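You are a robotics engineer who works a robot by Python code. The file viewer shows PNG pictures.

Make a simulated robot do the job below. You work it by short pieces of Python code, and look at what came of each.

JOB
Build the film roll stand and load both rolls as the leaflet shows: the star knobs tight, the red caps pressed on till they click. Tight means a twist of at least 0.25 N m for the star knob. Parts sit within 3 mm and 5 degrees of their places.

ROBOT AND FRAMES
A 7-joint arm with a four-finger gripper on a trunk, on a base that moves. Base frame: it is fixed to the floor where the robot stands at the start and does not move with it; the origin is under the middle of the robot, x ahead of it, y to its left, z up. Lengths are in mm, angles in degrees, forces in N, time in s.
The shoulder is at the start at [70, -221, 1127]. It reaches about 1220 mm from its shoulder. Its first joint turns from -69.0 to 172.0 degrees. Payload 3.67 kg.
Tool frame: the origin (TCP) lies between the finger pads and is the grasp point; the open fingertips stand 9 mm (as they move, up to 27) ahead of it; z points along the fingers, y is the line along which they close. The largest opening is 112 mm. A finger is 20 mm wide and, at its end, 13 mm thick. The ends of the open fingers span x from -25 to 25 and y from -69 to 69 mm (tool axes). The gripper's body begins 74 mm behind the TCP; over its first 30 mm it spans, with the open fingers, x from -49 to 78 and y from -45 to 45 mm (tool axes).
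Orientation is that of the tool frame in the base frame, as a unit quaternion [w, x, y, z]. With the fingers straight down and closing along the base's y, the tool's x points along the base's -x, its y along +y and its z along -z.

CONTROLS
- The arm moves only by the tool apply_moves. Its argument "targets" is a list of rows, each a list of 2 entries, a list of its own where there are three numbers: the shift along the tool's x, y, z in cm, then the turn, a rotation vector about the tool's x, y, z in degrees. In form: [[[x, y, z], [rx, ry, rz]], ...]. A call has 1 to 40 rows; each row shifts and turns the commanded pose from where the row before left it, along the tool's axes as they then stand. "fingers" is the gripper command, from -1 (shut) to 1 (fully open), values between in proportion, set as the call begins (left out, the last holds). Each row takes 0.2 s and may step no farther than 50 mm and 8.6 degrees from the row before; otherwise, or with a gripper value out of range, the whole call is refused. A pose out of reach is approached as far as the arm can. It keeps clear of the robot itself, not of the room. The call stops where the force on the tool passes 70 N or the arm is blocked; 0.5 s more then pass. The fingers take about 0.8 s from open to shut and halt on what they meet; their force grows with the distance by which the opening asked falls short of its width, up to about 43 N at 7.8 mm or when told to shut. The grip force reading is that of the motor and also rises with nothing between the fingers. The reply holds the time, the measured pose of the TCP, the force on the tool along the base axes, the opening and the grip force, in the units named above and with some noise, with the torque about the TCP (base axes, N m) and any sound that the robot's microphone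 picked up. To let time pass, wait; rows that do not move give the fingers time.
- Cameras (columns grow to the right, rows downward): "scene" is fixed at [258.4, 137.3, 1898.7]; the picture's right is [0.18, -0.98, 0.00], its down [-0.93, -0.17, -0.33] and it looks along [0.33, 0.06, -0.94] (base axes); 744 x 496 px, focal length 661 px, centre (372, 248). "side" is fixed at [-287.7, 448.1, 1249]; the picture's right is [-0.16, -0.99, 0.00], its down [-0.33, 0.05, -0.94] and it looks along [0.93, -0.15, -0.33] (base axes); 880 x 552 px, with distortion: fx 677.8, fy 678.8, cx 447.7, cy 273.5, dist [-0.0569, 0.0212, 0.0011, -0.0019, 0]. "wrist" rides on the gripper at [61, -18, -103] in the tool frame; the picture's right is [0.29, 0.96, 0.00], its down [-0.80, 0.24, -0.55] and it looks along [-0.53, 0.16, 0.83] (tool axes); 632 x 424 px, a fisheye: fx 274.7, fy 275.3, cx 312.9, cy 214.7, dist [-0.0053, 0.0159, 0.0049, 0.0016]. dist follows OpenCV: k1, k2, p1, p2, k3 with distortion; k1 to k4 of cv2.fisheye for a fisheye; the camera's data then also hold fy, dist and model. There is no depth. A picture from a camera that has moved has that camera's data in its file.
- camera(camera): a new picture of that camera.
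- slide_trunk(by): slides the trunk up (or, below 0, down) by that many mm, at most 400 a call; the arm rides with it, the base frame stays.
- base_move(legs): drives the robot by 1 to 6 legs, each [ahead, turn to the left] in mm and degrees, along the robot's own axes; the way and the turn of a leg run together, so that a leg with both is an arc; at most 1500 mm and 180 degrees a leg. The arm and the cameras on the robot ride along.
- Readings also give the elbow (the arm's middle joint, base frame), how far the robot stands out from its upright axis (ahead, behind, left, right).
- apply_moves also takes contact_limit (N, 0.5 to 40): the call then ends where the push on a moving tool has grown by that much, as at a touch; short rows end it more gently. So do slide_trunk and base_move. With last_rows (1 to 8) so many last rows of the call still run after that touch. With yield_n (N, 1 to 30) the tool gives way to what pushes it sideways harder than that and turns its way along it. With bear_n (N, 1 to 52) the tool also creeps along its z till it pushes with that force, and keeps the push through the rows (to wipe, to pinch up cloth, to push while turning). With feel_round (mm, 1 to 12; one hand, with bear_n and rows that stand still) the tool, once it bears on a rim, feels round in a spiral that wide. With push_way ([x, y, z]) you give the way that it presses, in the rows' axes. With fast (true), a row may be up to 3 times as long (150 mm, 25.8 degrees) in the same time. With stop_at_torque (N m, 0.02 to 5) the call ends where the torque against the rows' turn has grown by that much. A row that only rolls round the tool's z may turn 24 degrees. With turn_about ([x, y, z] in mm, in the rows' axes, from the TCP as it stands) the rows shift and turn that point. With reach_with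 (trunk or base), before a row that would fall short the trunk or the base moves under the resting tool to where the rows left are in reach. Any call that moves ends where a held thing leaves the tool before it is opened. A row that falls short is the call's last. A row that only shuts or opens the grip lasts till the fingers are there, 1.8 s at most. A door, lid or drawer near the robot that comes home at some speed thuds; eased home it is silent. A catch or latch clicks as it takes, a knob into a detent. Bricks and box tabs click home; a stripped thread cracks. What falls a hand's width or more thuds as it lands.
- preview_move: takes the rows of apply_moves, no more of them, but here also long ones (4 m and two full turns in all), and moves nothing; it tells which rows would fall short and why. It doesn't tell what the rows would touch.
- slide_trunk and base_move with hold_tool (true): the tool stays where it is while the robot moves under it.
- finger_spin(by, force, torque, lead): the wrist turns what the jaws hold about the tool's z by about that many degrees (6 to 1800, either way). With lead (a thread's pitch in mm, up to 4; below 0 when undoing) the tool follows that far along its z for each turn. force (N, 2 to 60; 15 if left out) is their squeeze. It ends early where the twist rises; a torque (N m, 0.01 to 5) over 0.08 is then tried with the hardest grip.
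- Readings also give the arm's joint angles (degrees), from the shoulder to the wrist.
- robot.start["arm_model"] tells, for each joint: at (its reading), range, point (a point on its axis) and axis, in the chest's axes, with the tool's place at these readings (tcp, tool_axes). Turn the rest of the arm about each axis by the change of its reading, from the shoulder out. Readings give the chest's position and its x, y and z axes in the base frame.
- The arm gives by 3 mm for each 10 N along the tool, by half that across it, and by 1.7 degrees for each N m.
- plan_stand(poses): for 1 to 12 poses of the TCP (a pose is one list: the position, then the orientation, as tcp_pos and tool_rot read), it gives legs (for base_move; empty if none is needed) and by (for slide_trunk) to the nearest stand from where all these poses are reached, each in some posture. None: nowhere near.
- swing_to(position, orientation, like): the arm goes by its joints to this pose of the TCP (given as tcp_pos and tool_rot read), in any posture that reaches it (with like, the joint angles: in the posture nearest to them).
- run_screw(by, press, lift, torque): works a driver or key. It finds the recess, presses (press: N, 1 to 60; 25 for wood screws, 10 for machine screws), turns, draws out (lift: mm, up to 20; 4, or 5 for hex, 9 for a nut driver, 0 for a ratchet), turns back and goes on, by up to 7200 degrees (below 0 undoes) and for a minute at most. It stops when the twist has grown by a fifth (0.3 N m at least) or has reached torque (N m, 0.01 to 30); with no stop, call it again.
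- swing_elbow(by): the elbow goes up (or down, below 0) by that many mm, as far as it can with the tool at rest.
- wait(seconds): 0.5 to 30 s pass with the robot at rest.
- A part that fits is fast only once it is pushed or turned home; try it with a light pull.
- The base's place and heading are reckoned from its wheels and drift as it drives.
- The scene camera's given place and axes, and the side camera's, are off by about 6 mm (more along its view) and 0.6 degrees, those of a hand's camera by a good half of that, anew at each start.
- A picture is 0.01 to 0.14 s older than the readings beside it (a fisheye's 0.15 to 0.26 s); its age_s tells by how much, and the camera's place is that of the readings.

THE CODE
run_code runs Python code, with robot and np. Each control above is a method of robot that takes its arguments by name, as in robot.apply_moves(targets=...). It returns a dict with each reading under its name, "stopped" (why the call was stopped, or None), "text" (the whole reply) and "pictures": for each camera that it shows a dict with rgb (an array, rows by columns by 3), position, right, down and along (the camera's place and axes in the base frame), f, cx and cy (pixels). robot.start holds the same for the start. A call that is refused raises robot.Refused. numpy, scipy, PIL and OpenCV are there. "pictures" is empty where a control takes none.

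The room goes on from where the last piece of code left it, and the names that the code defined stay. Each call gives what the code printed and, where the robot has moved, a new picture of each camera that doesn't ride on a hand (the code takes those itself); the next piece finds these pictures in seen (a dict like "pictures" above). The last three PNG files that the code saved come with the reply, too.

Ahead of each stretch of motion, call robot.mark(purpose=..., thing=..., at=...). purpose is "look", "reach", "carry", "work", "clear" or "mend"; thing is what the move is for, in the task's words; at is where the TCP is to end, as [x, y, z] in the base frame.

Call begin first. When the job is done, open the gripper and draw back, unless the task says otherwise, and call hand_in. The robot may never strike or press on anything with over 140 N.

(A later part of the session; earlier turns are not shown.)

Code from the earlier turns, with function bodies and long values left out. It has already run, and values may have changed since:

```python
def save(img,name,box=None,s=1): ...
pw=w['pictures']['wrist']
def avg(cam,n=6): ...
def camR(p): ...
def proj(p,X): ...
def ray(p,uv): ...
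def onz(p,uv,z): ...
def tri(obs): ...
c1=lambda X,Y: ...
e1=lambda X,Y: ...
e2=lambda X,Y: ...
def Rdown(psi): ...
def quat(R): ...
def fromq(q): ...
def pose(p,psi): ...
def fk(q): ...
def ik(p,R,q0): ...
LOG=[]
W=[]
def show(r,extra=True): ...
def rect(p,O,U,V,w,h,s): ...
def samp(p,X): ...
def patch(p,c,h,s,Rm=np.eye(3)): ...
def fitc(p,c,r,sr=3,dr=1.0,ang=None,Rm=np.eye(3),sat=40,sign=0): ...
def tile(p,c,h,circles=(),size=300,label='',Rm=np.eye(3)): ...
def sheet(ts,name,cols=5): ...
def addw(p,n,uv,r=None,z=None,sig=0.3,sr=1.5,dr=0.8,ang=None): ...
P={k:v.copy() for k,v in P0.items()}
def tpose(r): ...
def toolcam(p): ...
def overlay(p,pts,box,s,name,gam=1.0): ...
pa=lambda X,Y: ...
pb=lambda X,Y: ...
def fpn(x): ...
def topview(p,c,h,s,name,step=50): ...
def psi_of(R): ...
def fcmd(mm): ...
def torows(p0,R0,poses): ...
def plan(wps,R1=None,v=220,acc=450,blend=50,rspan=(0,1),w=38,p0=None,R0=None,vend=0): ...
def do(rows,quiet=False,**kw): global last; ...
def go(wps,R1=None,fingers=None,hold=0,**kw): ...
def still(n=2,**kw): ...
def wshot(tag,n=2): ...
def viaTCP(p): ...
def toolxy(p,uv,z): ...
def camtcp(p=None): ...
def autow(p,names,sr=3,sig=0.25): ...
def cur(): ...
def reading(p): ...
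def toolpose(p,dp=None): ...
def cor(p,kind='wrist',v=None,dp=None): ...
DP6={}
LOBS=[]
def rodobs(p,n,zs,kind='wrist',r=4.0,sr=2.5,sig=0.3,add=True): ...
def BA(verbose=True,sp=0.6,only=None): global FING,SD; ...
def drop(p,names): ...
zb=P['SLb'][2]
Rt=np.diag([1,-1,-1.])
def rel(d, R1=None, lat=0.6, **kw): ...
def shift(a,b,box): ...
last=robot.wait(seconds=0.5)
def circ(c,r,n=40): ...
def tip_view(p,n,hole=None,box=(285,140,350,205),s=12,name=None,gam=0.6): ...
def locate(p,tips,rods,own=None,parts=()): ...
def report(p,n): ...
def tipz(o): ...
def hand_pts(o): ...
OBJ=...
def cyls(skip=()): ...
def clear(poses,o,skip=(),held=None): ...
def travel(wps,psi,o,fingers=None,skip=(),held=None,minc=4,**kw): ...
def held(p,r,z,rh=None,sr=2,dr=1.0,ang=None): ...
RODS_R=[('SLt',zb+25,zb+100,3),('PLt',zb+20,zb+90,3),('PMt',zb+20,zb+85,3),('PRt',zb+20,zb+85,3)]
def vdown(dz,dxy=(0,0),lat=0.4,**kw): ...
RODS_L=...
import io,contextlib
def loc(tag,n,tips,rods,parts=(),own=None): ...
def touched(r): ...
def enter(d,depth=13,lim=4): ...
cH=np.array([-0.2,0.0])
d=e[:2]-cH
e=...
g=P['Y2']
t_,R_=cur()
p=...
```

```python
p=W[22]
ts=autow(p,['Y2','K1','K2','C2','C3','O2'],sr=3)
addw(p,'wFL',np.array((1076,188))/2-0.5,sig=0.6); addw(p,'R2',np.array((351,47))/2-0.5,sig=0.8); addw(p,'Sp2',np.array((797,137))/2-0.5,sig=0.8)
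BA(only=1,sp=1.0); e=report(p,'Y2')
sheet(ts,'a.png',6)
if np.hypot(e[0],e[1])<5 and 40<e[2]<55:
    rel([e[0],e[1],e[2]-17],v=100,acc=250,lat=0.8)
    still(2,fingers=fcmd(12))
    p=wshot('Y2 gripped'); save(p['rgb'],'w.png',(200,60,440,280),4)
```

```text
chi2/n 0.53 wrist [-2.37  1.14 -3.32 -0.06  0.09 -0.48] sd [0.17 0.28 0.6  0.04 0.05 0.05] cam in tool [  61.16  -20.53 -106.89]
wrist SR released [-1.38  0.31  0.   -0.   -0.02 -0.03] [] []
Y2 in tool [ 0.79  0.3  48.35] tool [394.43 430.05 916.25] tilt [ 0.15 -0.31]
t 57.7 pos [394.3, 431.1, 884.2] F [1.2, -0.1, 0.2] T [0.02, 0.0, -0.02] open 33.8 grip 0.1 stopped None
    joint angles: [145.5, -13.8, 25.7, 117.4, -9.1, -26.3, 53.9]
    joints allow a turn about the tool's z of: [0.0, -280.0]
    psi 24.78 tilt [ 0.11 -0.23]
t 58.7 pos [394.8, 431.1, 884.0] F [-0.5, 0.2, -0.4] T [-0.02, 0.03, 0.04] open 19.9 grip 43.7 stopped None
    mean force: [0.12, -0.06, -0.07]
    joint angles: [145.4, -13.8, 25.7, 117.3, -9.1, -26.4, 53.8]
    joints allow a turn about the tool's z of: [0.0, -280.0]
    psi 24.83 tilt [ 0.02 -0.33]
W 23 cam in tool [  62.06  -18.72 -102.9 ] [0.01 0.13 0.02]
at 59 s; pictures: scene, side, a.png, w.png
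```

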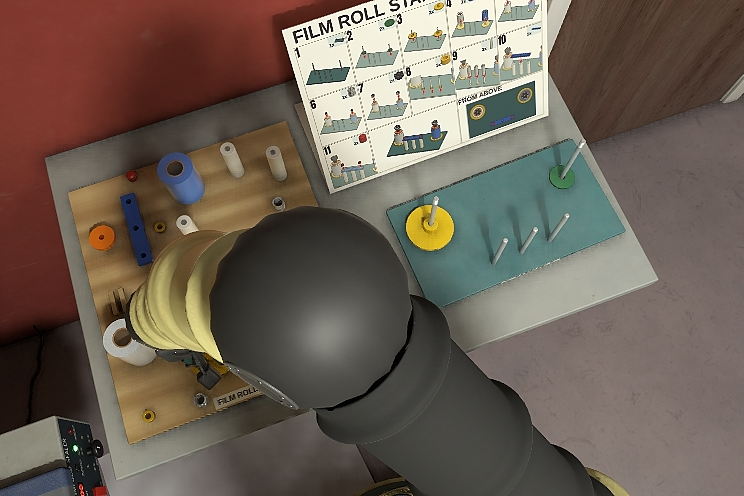

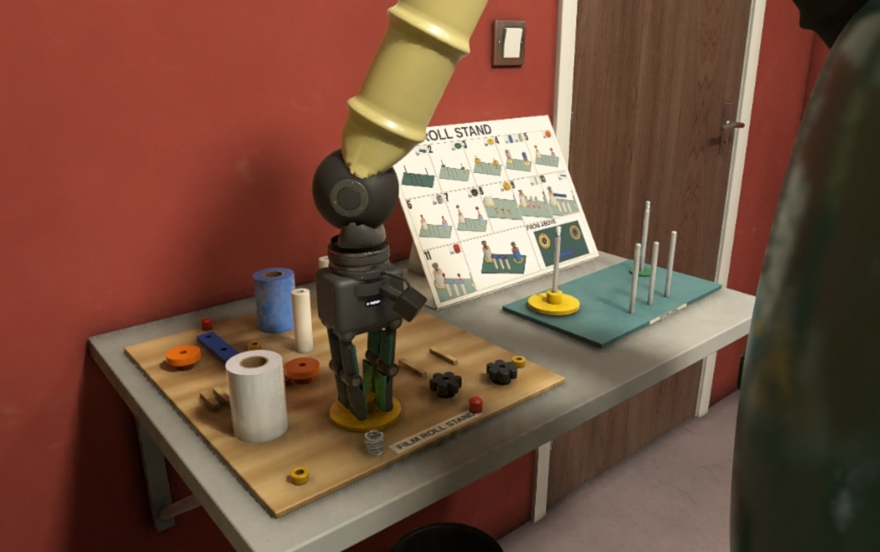

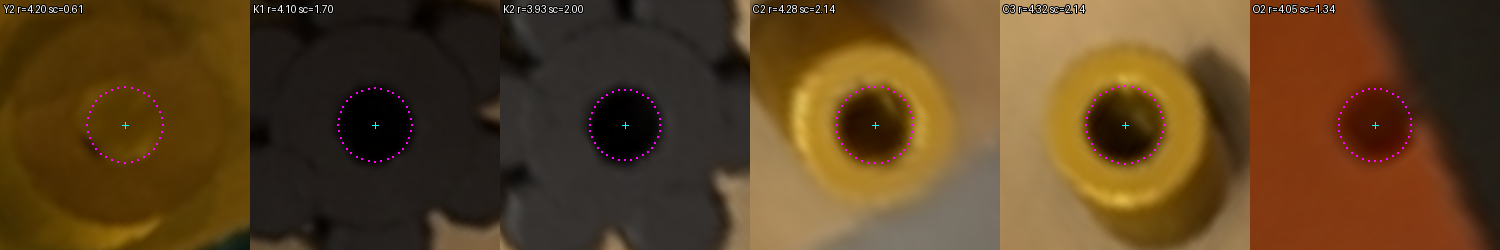

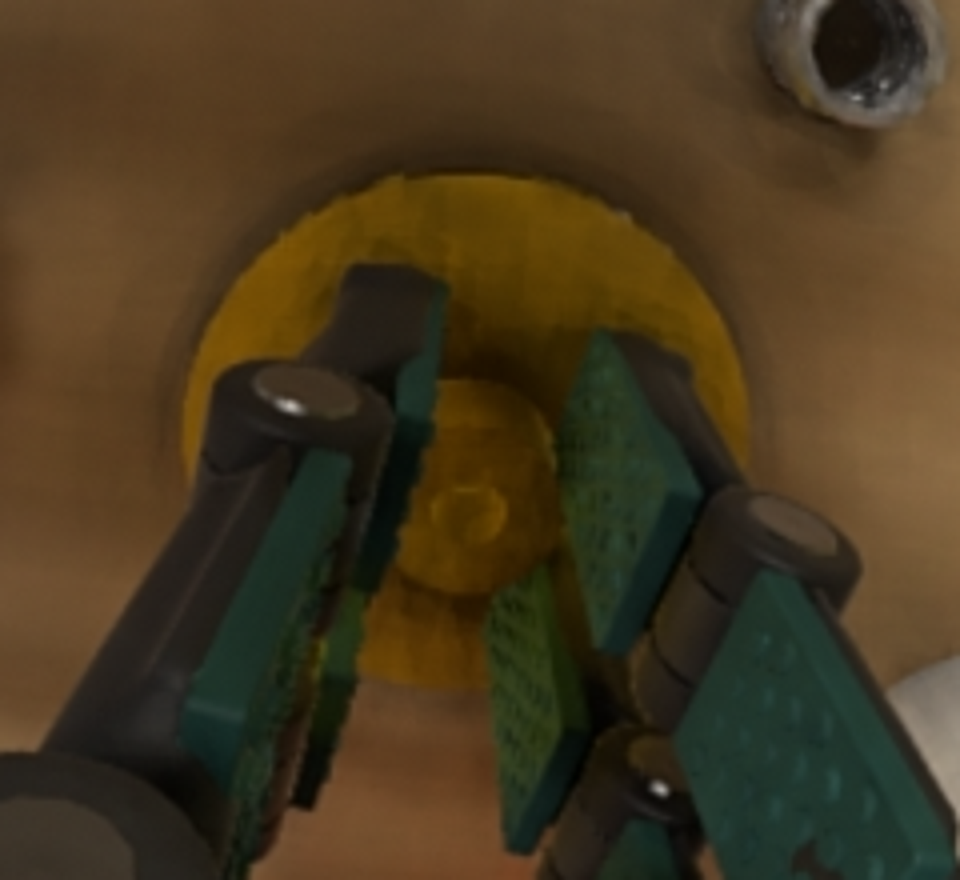

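```python
OBJ.pop('Y2',None); g=P['SRt']; t_,R_=cur()
robot.mark(purpose='carry',thing='yellow flange',at=[float(g[0]),float(g[1]),912])
if travel([[t_[0],t_[1],1010],[640,110,1085],[g[0],g[1],1100],[g[0],g[1],1042]],25,20,held=(40,39),blend=[80,120,35]):
    p,e=loc('over SR Y','SRt',['PLt','PMt','PRt'],[('SLt',zb+40,zb+105,3)]+RODS_R[1:])
    save(p['rgb'],'w.png',s=2)
    cs,t=held(p,11.8,15.5,4.5,dr=0.4,ang=np.r_[np.arange(-60,241,4)])
    RODS_R=[('SLt',zb+40,zb+105,3)]+RODS_R[1:]
    rel([e[0]-cH[0],e[1]-cH[1],e[2]-42],v=60,acc=200,lat=0.9)
    p,e=loc('SR tip Y','SRt',['PLt','PMt','PRt'],RODS_R)
```

```text
clear [('SRt', 24.3), ('Sp2', 25.8), ('K1', 41.4), ('RW', 42.1), ('O2', 56.3)]
t 64.7 pos [797.3, -87.2, 1038.0] F [1.1, 0.2, 0.5] T [-0.01, -0.02, -0.02] open 19.9 grip 42.2 stopped None
    joint angles: [154.9, 91.7, 42.2, 113.4, -84.5, -106.1, 40.2]
    joints allow a turn about the tool's z of: [130.0, -210.0]
    psi 24.91 tilt [0.07 0.2 ]
W 24 cam in tool [  60.83  -16.97 -103.23] [-0.1  -0.03 -0.1 ]
chi2/n 0.54 wrist [-2.34  1.16 -3.32 -0.08  0.1  -0.48] sd [0.17 0.28 0.6  0.04 0.05 0.05] cam in tool [  61.16  -20.5  -106.91]
chi2/n 0.63 wrist [-2.35  1.16 -3.32 -0.07  0.1  -0.48] sd [0.17 0.28 0.6  0.04 0.05 0.05] cam in tool [  61.16  -20.5  -106.9 ]
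dp [ 0.69 -1.53 -0.67 -0.07  0.   -0.04]
SRt in tool [-0.6   0.74 58.35] tool [ 797.9   -88.35 1037.16] tilt [0.07 0.13]
held [-0.37  0.03 15.5 ] 12.11 1.17
hole [-0.53  0.02 15.5 ] 4.52 1.54
t 65.8 pos [797.9, -87.5, 1022.7] F [0.2, -0.7, -1.0] T [-0.03, 0.02, 0.01] open 19.9 grip 42.5 stopped None
    joint angles: [154.0, 92.5, 41.7, 113.7, -85.6, -105.1, 39.9]
    joints allow a turn about the tool's z of: [130.0, -210.0]
    psi 24.91 tilt [0.01 0.21]
W 25 cam in tool [  62.02  -16.91 -102.12] [-0.08  0.1  -0.1 ]
chi2/n 0.73 wrist [-2.33  1.17 -3.32 -0.08  0.11 -0.48] sd [0.17 0.28 0.6  0.04 0.05 0.05] cam in tool [  61.15  -20.48 -106.91]
chi2/n 0.74 wrist [-2.32  1.17 -3.32 -0.08  0.11 -0.48] sd [0.17 0.28 0.6  0.04 0.05 0.05] cam in tool [  61.15  -20.48 -106.91]
dp [ 0.69 -0.51 -0.46 -0.05  0.01 -0.03]
SRt in tool [-0.21  0.41 42.69] tool [ 798.05  -87.8  1021.59] tilt [0.   0.16]
at 66 s; pictures: scene, side, w.png, a.png
```

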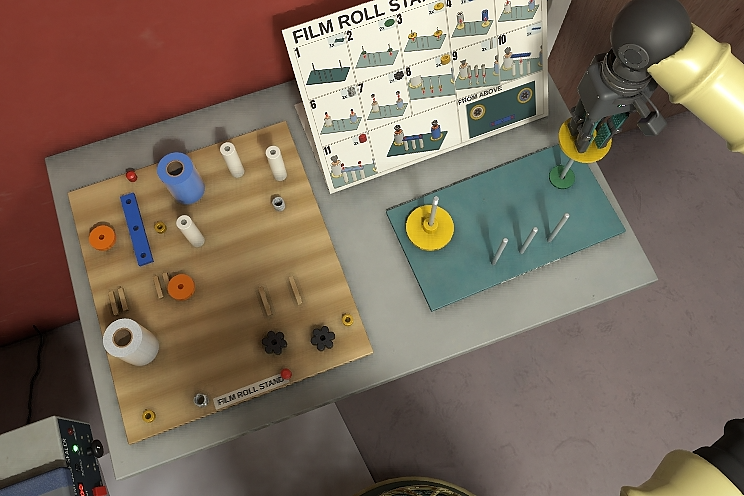

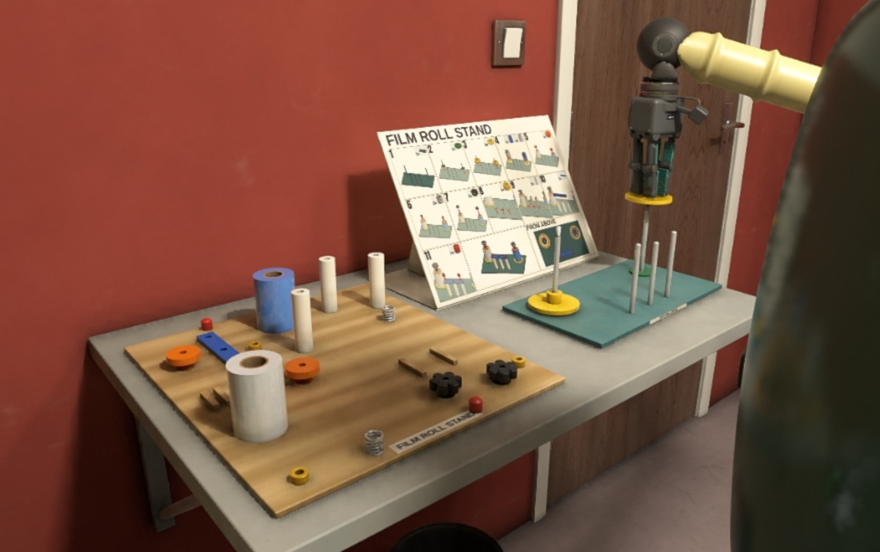

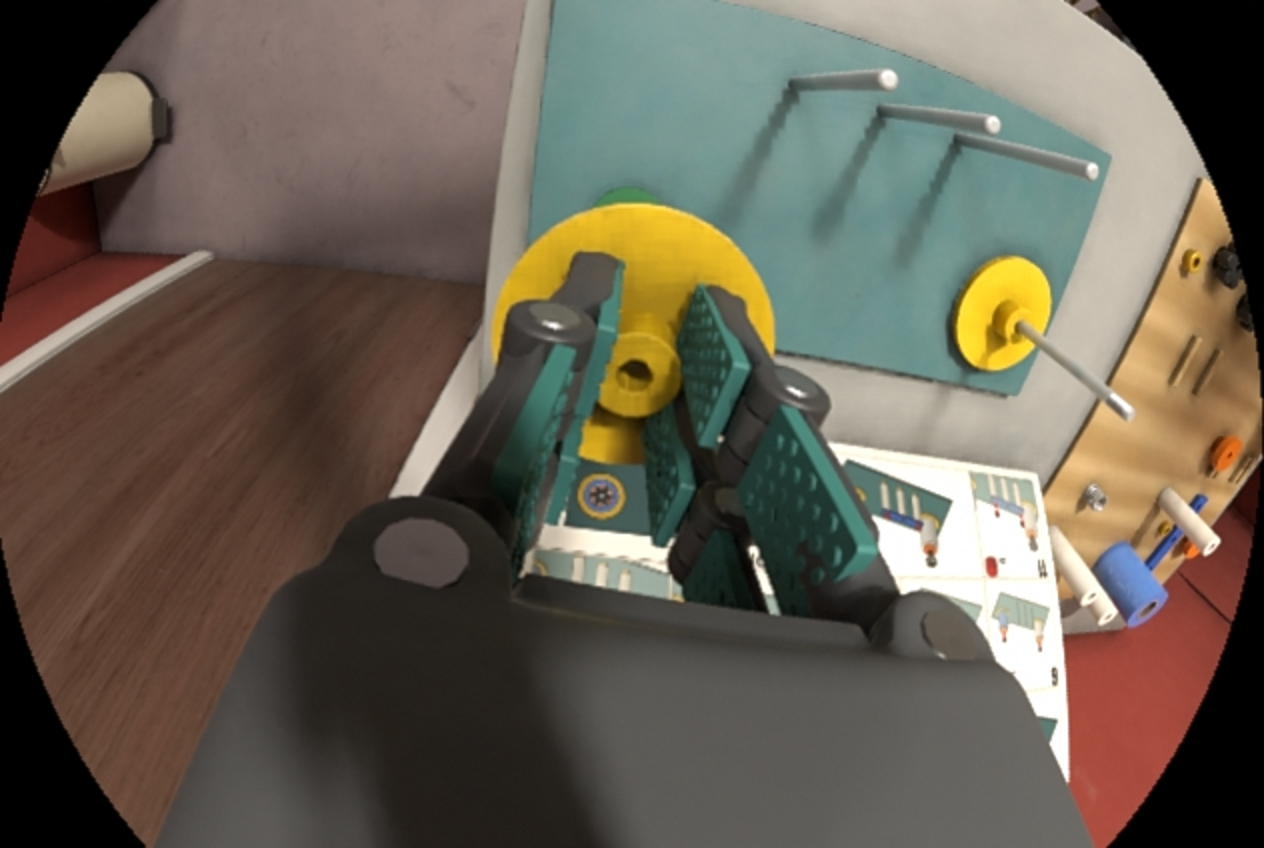

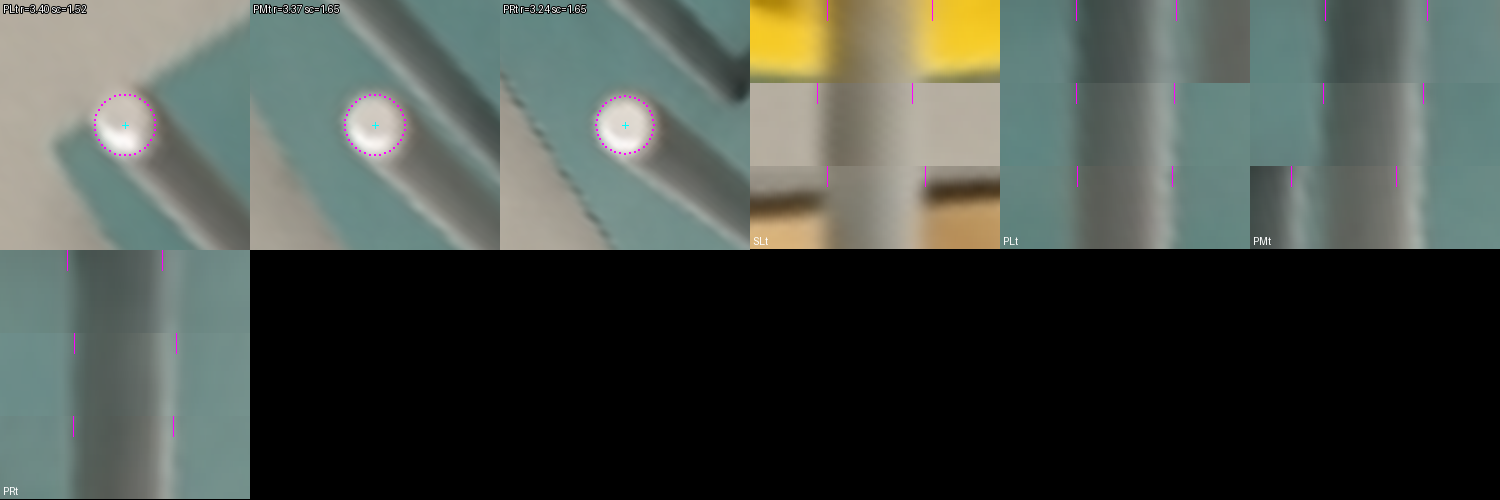

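```python
for l in LOG[-6:]: print(l['time'],l['tcp_pos'],l['elbow'],l['joint angles'],l['stands out'],l['chest position'])
print(robot.preview_move(targets=[[[0,0,11],[0,0,0]]])['text'])
S1=avg('scene',2); D1=avg('side',2)
# what stands to the right of the robot, from the first wrist picture
for uv in [(213/2,251/2),(0,384/2),(122/2,50/2),(190/2,252/2)]:
    print(uv,[np.round(onz(pw,uv,z)) for z in (0,400,800)])
print(onz(pw,(165/2,455/2),300))
```

```text
52.7 [663.3, 122.5, 911.0] [466.4, 5.7, 1557.4] [150.8, 8.8, -11.4, 125.7, -5.0, -24.1, 32.0] [637.0, 280.0, 300.0, 403.0] [0.1, 0.8, 1127.6]
56.6 [393.3, 430.5, 915.9] [323.0, 180.1, 1539.5] [149.0, -13.7, 25.6, 117.5, -5.0, -29.2, 50.1] [650.0, 280.0, 300.0, 302.0] [-0.2, 1.1, 1126.3]
57.7 [394.3, 431.1, 884.2] [338.0, 192.8, 1520.9] [145.5, -13.8, 25.7, 117.4, -9.1, -26.3, 53.9] [650.0, 280.0, 300.0, 303.0] [0.3, 1.2, 1125.8]
58.7 [394.8, 431.1, 884.0] [336.1, 194.2, 1521.2] [145.4, -13.8, 25.7, 117.3, -9.1, -26.4, 53.8] [651.0, 280.0, 300.0, 303.0] [0.3, 1.0, 1125.8]
64.7 [797.3, -87.2, 1038.0] [568.6, -486.2, 1123.3] [154.9, 91.7, 42.2, 113.4, -84.5, -106.1, 40.2] [594.0, 280.0, 300.0, 822.0] [2.1, -1.8, 1126.5]
65.8 [797.9, -87.5, 1022.7] [568.2, -489.2, 1116.0] [154.0, 92.5, 41.7, 113.7, -85.6, -105.1, 39.9] [594.0, 280.0, 300.0, 821.0] [0.4, -0.3, 1126.4]
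every row is in reach
(106.5, 125.5) [array([ 1021., -1160.,     0.]), array([ 843., -833.,  400.]), array([ 665., -507.,  800.])]
(0, 192.0) [array([ 1734., -2436.,     0.]), array([ 1302., -1654.,   400.]), array([ 870., -873.,  800.])]
(61.0, 25.0) [array([  539., -1496.,     0.]), array([  533., -1050.,   400.]), array([ 527., -603.,  800.])]
(95.0, 126.0) [array([ 1035., -1241.,     0.]), array([ 852., -886.,  400.]), array([ 669., -530.,  800.])]
[ 1439.98 -1146.79   300.  ]
at 66 s; pictures: scene, side
```

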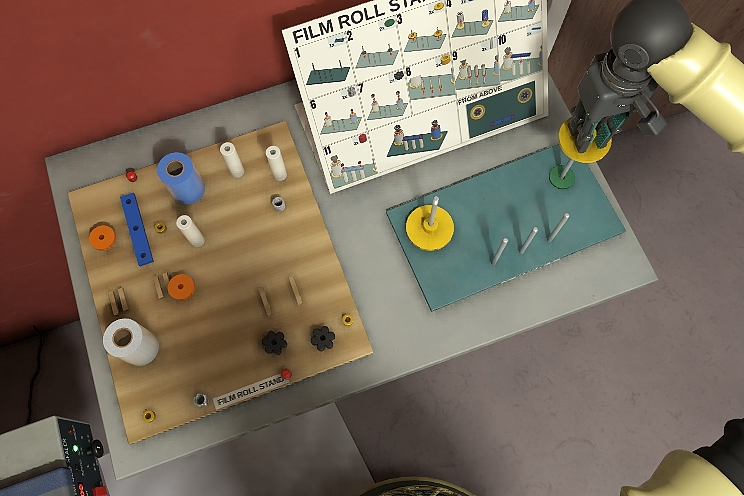

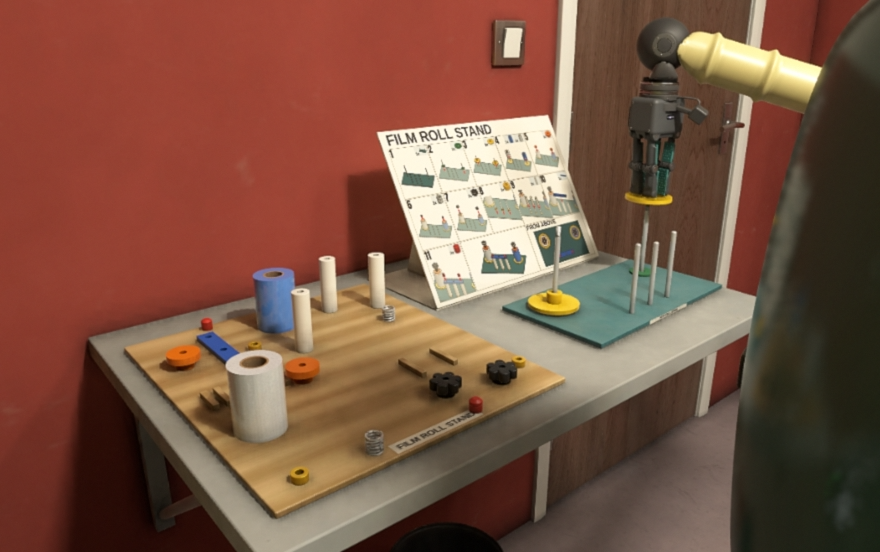

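```python
r=enter(e[:2]-cH,14)
if not touched(r):
    p,e=loc('SR in Y','SRt',['PLt','PMt','PRt'],RODS_R)
    vdown(e[2]+67,(e[0]*0.5,e[1]*0.5),v=110,acc=300)
    if last['stopped'] is None and abs(last['ft_force'][2])<6:
        robot.mark(purpose='clear',thing='yellow flange',at=[798,-87,1030])
        still(1,fingers=fcmd(40))
    p=wshot('SR Y released'); save(p['rgb'],'w.png',s=1.5); print(last['elbow'])
```

```text
t 67.6 pos [797.0, -86.9, 1007.9] F [0.4, 0.0, -1.3] T [-0.02, 0.01, 0.03] open 19.9 grip 43.0 stopped None
    joint angles: [153.3, 93.2, 41.1, 114.0, -86.6, -104.1, 39.6]
    joints allow a turn about the tool's z of: [130.0, -210.0]
    psi 24.88 tilt [0.05 0.3 ]
W 26 cam in tool [  61.79  -19.4  -102.41] [-0.12 -0.03 -0.16]
chi2/n 0.85 wrist [-2.3   1.22 -3.32 -0.1   0.12 -0.49] sd [0.17 0.28 0.6  0.04 0.05 0.05] cam in tool [  61.13  -20.44 -106.93]
chi2/n 0.85 wrist [-2.3   1.21 -3.32 -0.1   0.12 -0.49] sd [0.17 0.28 0.6  0.04 0.05 0.05] cam in tool [  61.13  -20.44 -106.93]
dp [ 0.6   0.98  0.07 -0.05  0.04 -0.03]
SRt in tool [-0.09 -0.69 28.49] tool [ 797.61  -86.89 1007.39] tilt [0.01 0.26]
t 69.2 pos [798.0, -87.9, 912.1] F [2.2, 0.2, 0.5] T [-0.02, -0.06, 0.01] open 19.9 grip 42.8 stopped None
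    joint angles: [146.9, 95.5, 37.3, 115.5, -92.5, -95.5, 39.1]
    joints allow a turn about the tool's z of: [130.0, -210.0]
    psi 24.96 tilt [0.02 0.24]
t 70.6 pos [796.9, -86.7, 911.6] F [0.2, 0.3, -0.6] T [0.0, 0.01, 0.01] open 39.9 grip 0.1 stopped None
    mean force: [0.5, -0.37, -0.27]
    joint angles: [146.8, 95.6, 37.3, 115.4, -92.4, -95.5, 39.0]
    joints allow a turn about the tool's z of: [130.0, -210.0]
    psi 24.87 tilt [-0.05  0.2 ]
W 27 cam in tool [  60.66  -18.97 -103.33] [-0.05 -0.02 -0.18]
[552.9, -503.1, 1089.8]
at 71 s; pictures: scene, side, a.png, w.png
```

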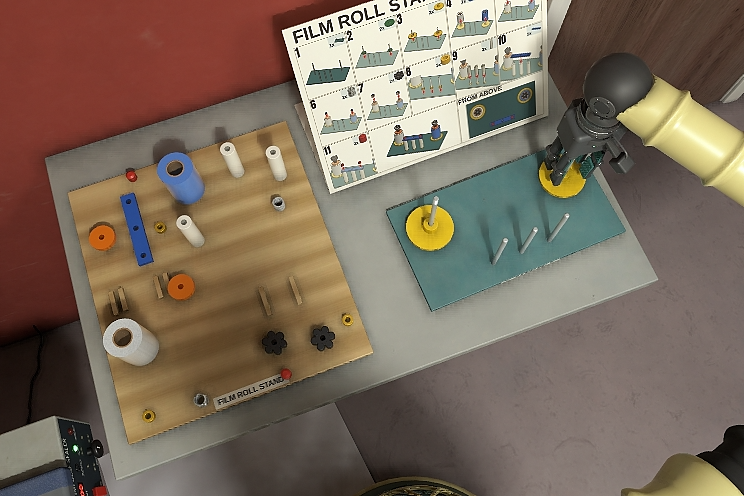

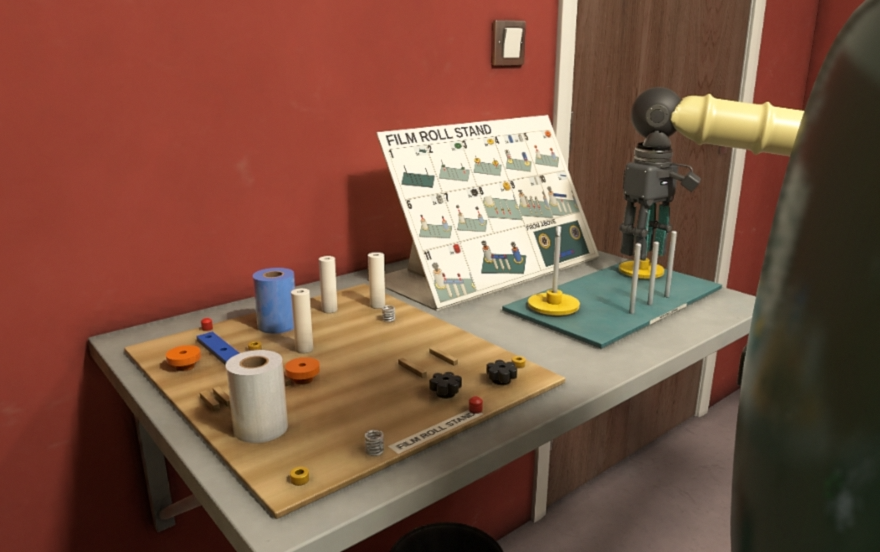

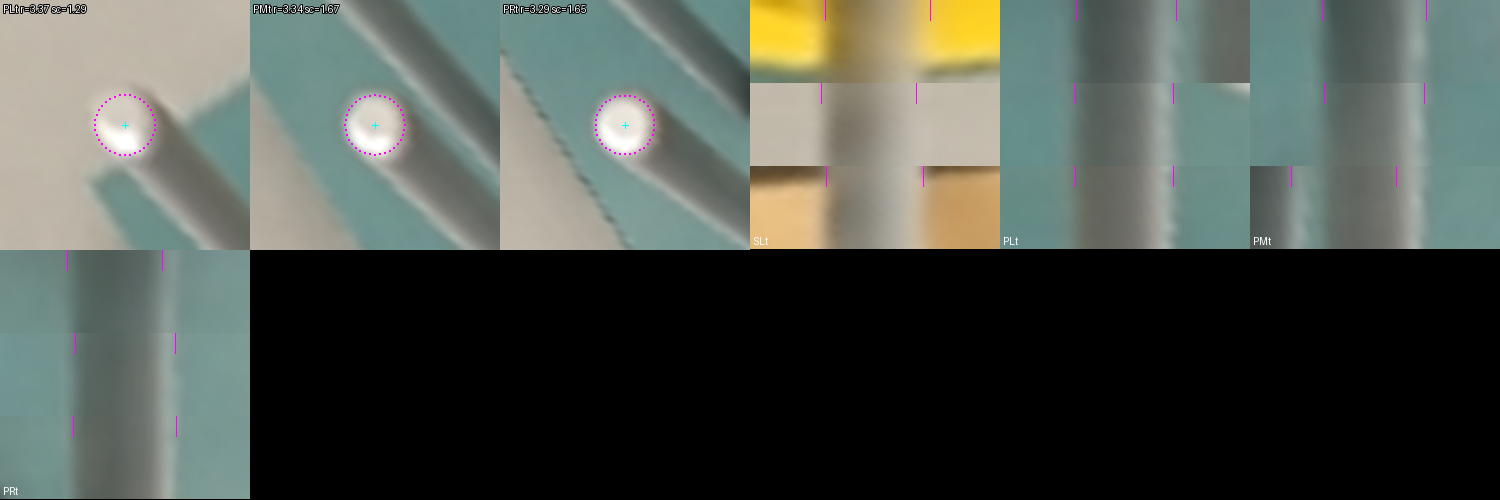

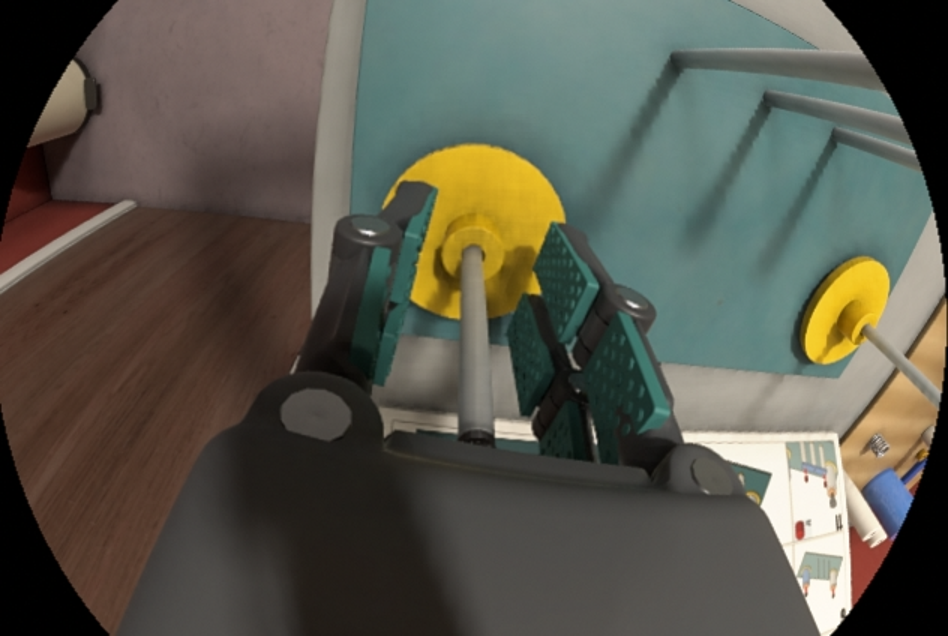

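```python
def prune(th=0.9):
    n=0
    for o in list(LOBS):
        p,k,nm,uv,sg=o; q=cor(p,k); d=ray(q,uv)[0]; v=P[nm][:2]-q['position'][:2]
        e=(d[0]*v[1]-d[1]*v[0])/np.linalg.norm(v)*q['f']
        if abs(e)>th: LOBS[:]=[a for a in LOBS if a is not o]; n+=1
    return n
print('pruned',prune())
robot.mark(purpose='clear',thing='yellow flange',at=[798,-87,1022])
last=robot.slide_trunk(by=110); show(last); print(last['elbow'],last['chest position'])
g=P['RW']; t_,R_=cur()
robot.mark(purpose='reach',thing='white roll',at=[float(g[0]),float(g[1]),923])
if travel([[t_[0]-20,t_[1]+30,1050],[g[0],g[1],1050],[g[0],g[1],975]],30,76,fingers=78,blend=[30,50],rspan=(0.2,0.8)):
    p=wshot('over RW'); save(p['rgb'],'w.png',s=2); print(last['elbow'],last['chest position'])
```

```text
pruned 5
t 72.4 pos [796.4, -86.1, 1021.2] F [0.2, 0.2, -0.2] T [0.01, 0.02, 0.0] open 39.9 grip 0.1 stopped None
    joint angles: [144.1, 95.2, 40.1, 115.4, -91.9, -95.4, 39.1]
[550.3, -498.6, 1200.9] [0.5, -1.0, 1235.1]
clear [('RW', 29.7), ('SRt', 37.7), ('SLt', 50.9), ('PRt', 85.9), ('PLt', 91.1)]
t 77.7 pos [381.8, 545.5, 977.1] F [-0.1, 0.2, -0.1] T [0.03, -0.01, 0.0] open 77.9 grip 0.1 stopped None
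    joint angles: [114.1, 7.5, 58.4, 101.7, -69.3, -59.4, 93.3]
    joints allow a turn about the tool's z of: [110.0, -270.0]
    psi 30.27 tilt [0.09 0.2 ]
W 28 cam in tool [  61.14  -17.64 -101.24] [-0.12  0.03  0.01]
[582.2, 174.6, 1431.2] [0.8, 0.1, 1236.7]
at 78 s; pictures: scene, side, w.png
```

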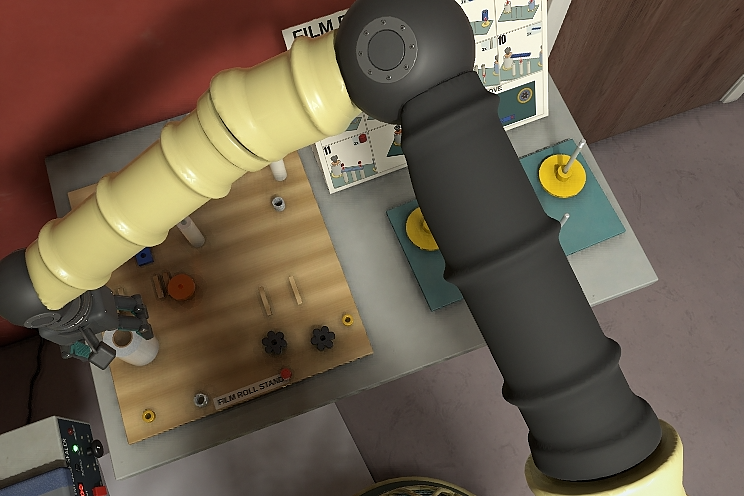

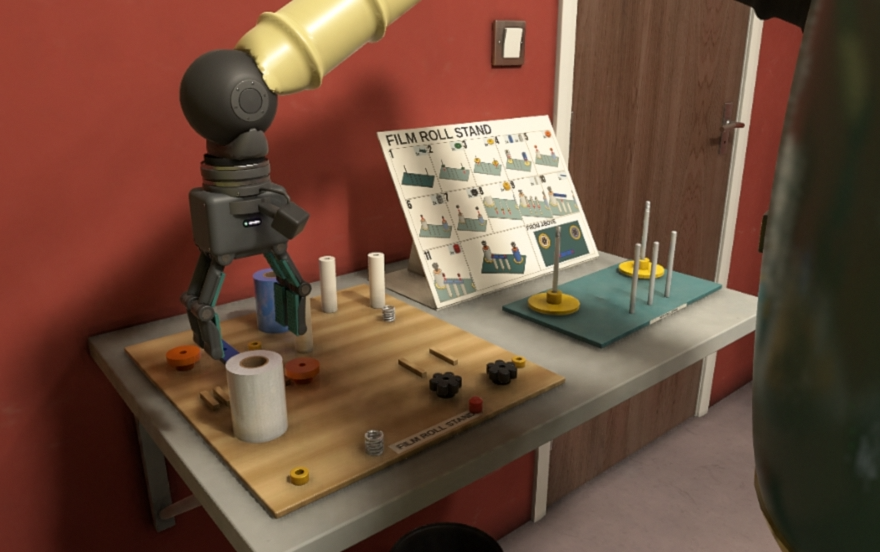

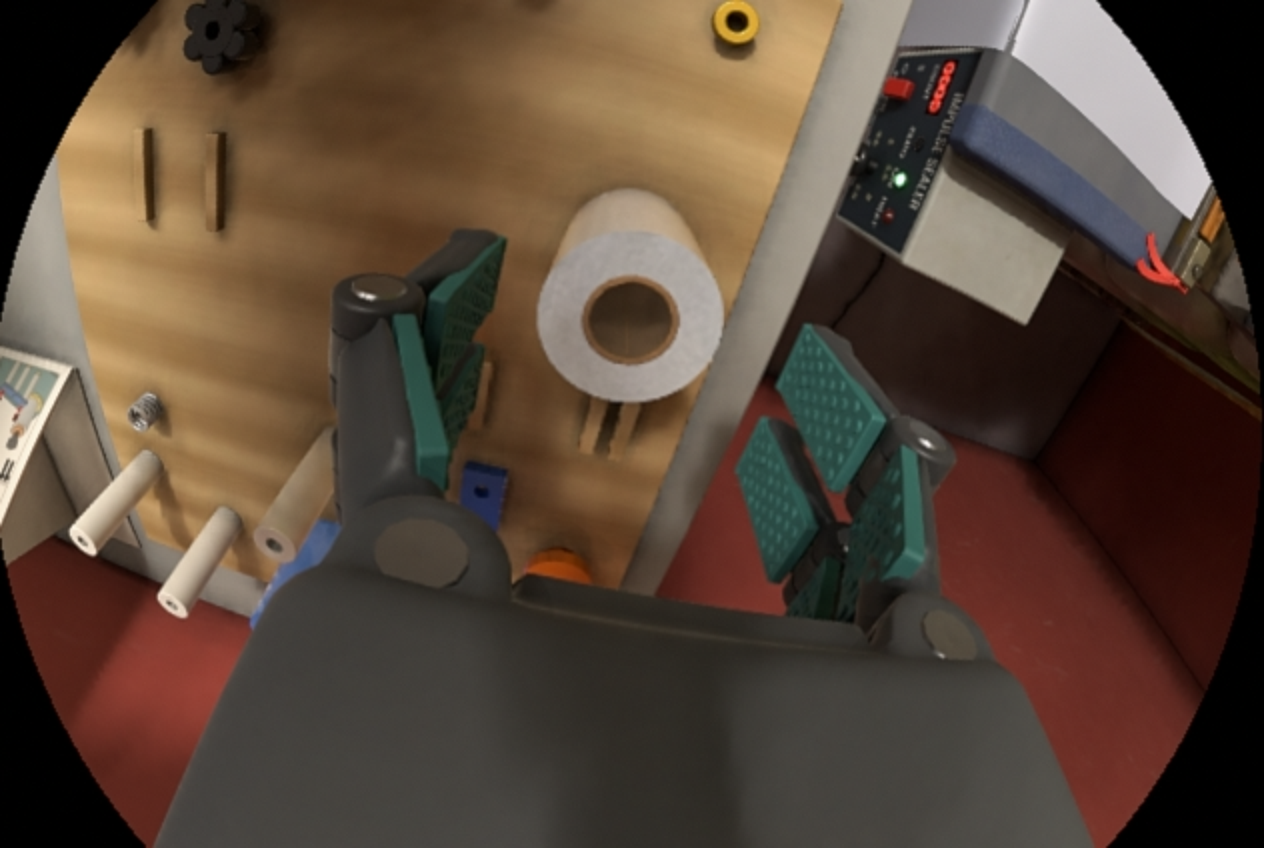

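```python
p=W[28]
ts=autow(p,['RW','K1','C3','B3','T1'],sr=3)
BA(only=1,sp=1.0); e=report(p,'RW')
q=cor(p); c,rr,sc=fitc(q,P['RW'],30,sr=1,dr=2,ang=np.arange(-70,130,3)); print('outer',c-P['RW'],rr); ts.append(tile(q,c,36,[(c,rr)],250))
sheet(ts,'a.png',6)
if np.hypot(e[0],e[1])<5 and 40<e[2]<55:
    rel([e[0],e[1],e[2]+5],v=110,acc=250,lat=0.5)
    still(2,fingers=fcmd(52))
    p=wshot('RW gripped'); save(p['rgb'],'w.png',(160,60,480,320),3)
```

```text
chi2/n 0.52 wrist [-2.29  1.2  -3.28 -0.09  0.13 -0.49] sd [0.16 0.27 0.59 0.04 0.04 0.05] cam in tool [  61.12  -20.43 -106.9 ]
wrist SR released [-1.71  0.49  0.    0.01 -0.02 -0.02] [] []
RW in tool [-0.18 -0.71 50.89] tool [381.63 545.82 977.15] tilt [0.08 0.21]
outer [0.11 0.16 0.  ] 29.036458333333332
t 79.2 pos [382.7, 547.4, 921.4] F [0.6, 0.3, -0.1] T [0.01, 0.03, 0.04] open 77.9 grip 0.1 stopped None
    joint angles: [110.2, 6.3, 56.1, 100.8, -73.2, -56.6, 95.0]
    joints allow a turn about the tool's z of: [110.0, -270.0]
    psi 30.21 tilt [0.08 0.25]
t 80.2 pos [382.2, 547.3, 921.1] F [-0.1, 0.1, 0.3] T [0.01, -0.03, 0.01] open 56.2 grip 21.0 stopped None
    mean force: [0.15, -0.08, 0.4]
    joint angles: [110.2, 6.3, 56.0, 100.9, -73.2, -56.6, 95.0]
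    joints allow a turn about the tool's z of: [110.0, -270.0]
    psi 30.23 tilt [0.16 0.2 ]
W 29 cam in tool [  61.25  -18.55 -103.79] [ 0.08 -0.03 -0.09]
at 80 s; pictures: scene, side, a.png, w.png
```

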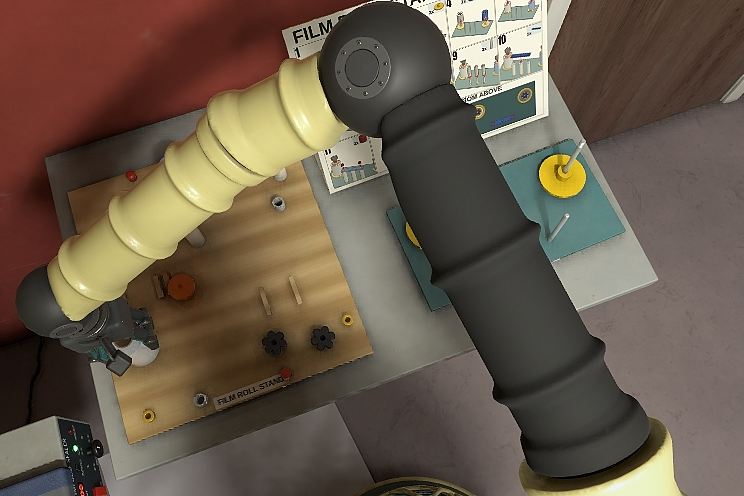

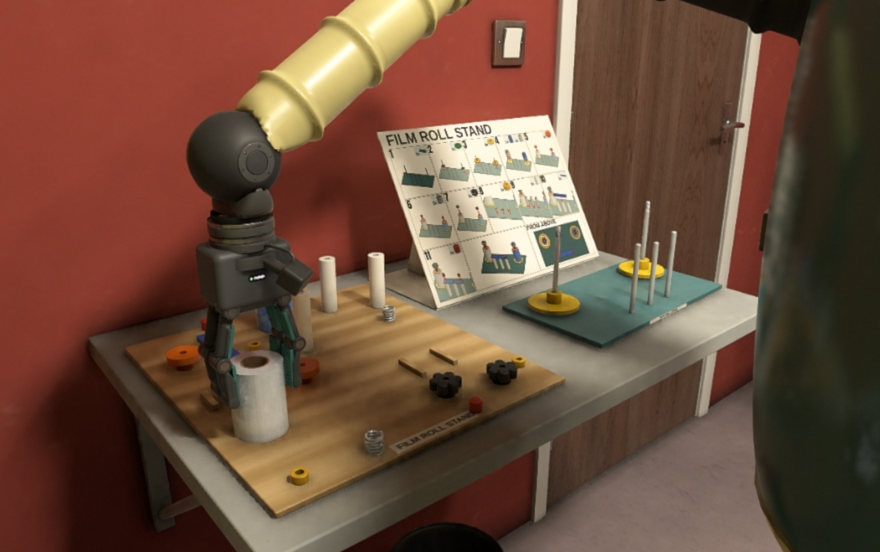

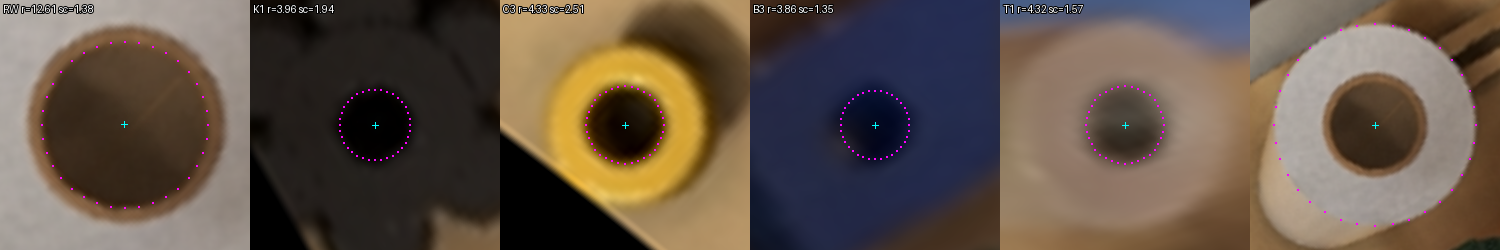

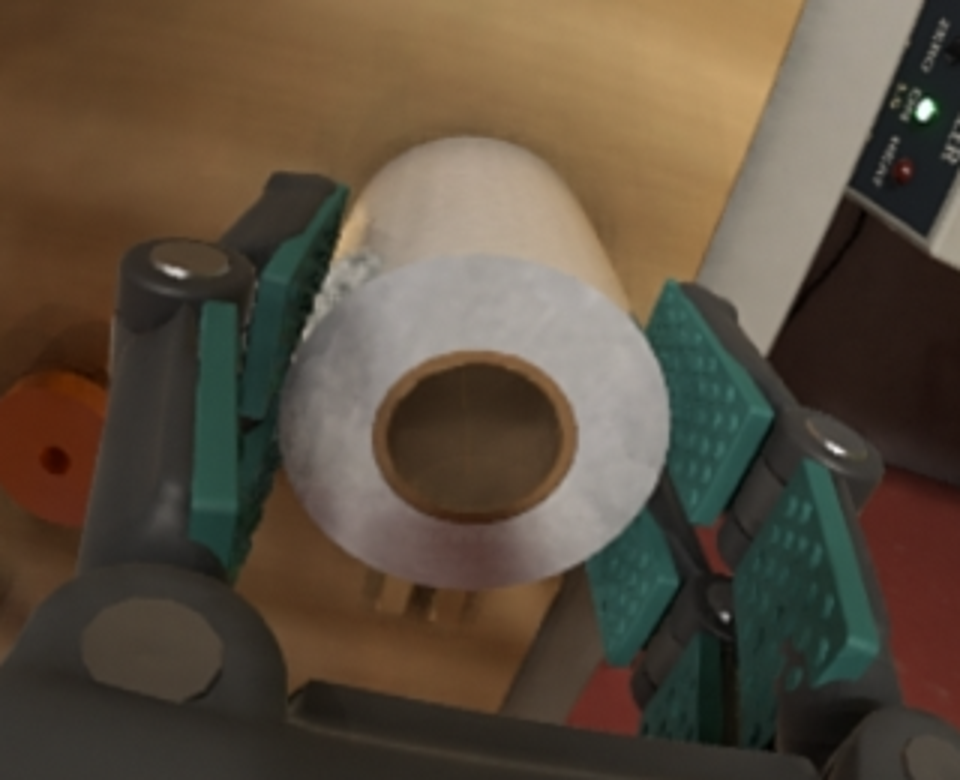

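```python
def rollfit(p,zt=-5):
    q=cor(p,'tool'); out=[]
    for z in (zt-2,zt,zt+2):
        c,rr,sc=fitc(q,[0,0,z],29,sr=2.5,dr=1,Rm=Rt); c2,r2,_=fitc(q,c,14.9,sr=1,dr=0.6,Rm=Rt); print('top',c,round(rr,2),c2,round(r2,2)); out.append((c,rr))
    z=np.interp(29.03,[o[1] for o in out],[zt-2,zt,zt+2]); c=np.array([np.interp(z,[zt-2,zt,zt+2],[o[0][k] for o in out]) for k in range(3)])
    cb,rb,sc=fitc(q,c+[0,0,80],29.03,sr=2,dr=0,Rm=Rt,ang=np.arange(-75,40,2)); print('=> top',c,'bottom',cb,sc)
    return c,cb
c,cb=rollfit(W[29])
OBJ.pop('RW',None); g=P['SLt']; t_,R_=cur()
robot.mark(purpose='carry',thing='white roll',at=[float(g[0]),float(g[1]),932])
if travel([[t_[0],t_[1],1000],[g[0]-50,g[1]+75,1092],[g[0],g[1],1095],[g[0],g[1],968]],0,56,skip=['SLt'],held=(29,75),blend=[70,80,28],rspan=(0.1,0.65)):
    p,e=loc('RW on SL','SLt',[],[('SRt',zb+40,zb+100,3),('PLt',zb+20,zb+95,3),('PMt',zb+20,zb+88,3),('PRt',zb+20,zb+95,3)])
    save(p['rgb'],'w.png',s=2); print(last['elbow']); c,cb=rollfit(p)
```

```text
top [ 2.01 -0.53 -7.  ] 28.36 [ 1.96 -0.55 -7.  ] 14.66
top [ 0.82 -0.12 -5.  ] 28.93 [ 0.77 -0.15 -5.  ] 14.96
top [-0.35  0.27 -3.  ] 29.5 [-0.41  0.24 -3.  ] 15.25
=> top [ 0.61 -0.05 -4.65] bottom [ 0.82 -0.39 75.35] 1.1581523389874349
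clear [('O2', 54.4), ('PLt', 67.7), ('C3', 73.3), ('Sp2', 92.1), ('T1', 99.4)]
t 84.9 pos [660.7, 118.6, 969.4] F [-0.6, 0.5, -1.3] T [0.02, 0.0, 0.0] open 56.2 grip 20.6 stopped None
    joint angles: [132.8, 63.4, 33.2, 126.0, -84.9, -66.1, 94.2]
    joints allow a turn about the tool's z of: [80.0, -260.0]
    psi 0.05 tilt [-0.07 -0.06]
W 30 cam in tool [  62.14  -17.38 -102.48] [-0.13  0.1  -0.12]
chi2/n 0.53 wrist [-2.29  1.17 -3.29 -0.08  0.12 -0.49] sd [0.16 0.27 0.59 0.03 0.04 0.05] cam in tool [  61.15  -20.44 -106.89]
chi2/n 0.53 wrist [-2.29  1.17 -3.29 -0.08  0.12 -0.49] sd [0.16 0.27 0.59 0.03 0.04 0.05] cam in tool [  61.15  -20.44 -106.89]
dp [ 0.62  0.66  0.    0.03 -0.07  0.01]
SLt in tool [-1.62  2.9  -9.96] tool [660.86 119.39 968.92] tilt [ 0.   -0.03]
[654.4, -322.2, 1383.8]
top [ 2.05 -0.5  -7.  ] 28.29 [ 1.91 -0.55 -7.  ] 14.68
top [ 0.89 -0.11 -5.  ] 28.85 [ 0.73 -0.16 -5.  ] 14.97
top [-0.3   0.29 -3.  ] 29.43 [-0.46  0.24 -3.  ] 15.26
=> top [ 0.52  0.01 -4.38] bottom [ 1.05 -0.35 75.62] 1.3400436391000152
at 85 s; pictures: scene, side, a.png, w.png
```

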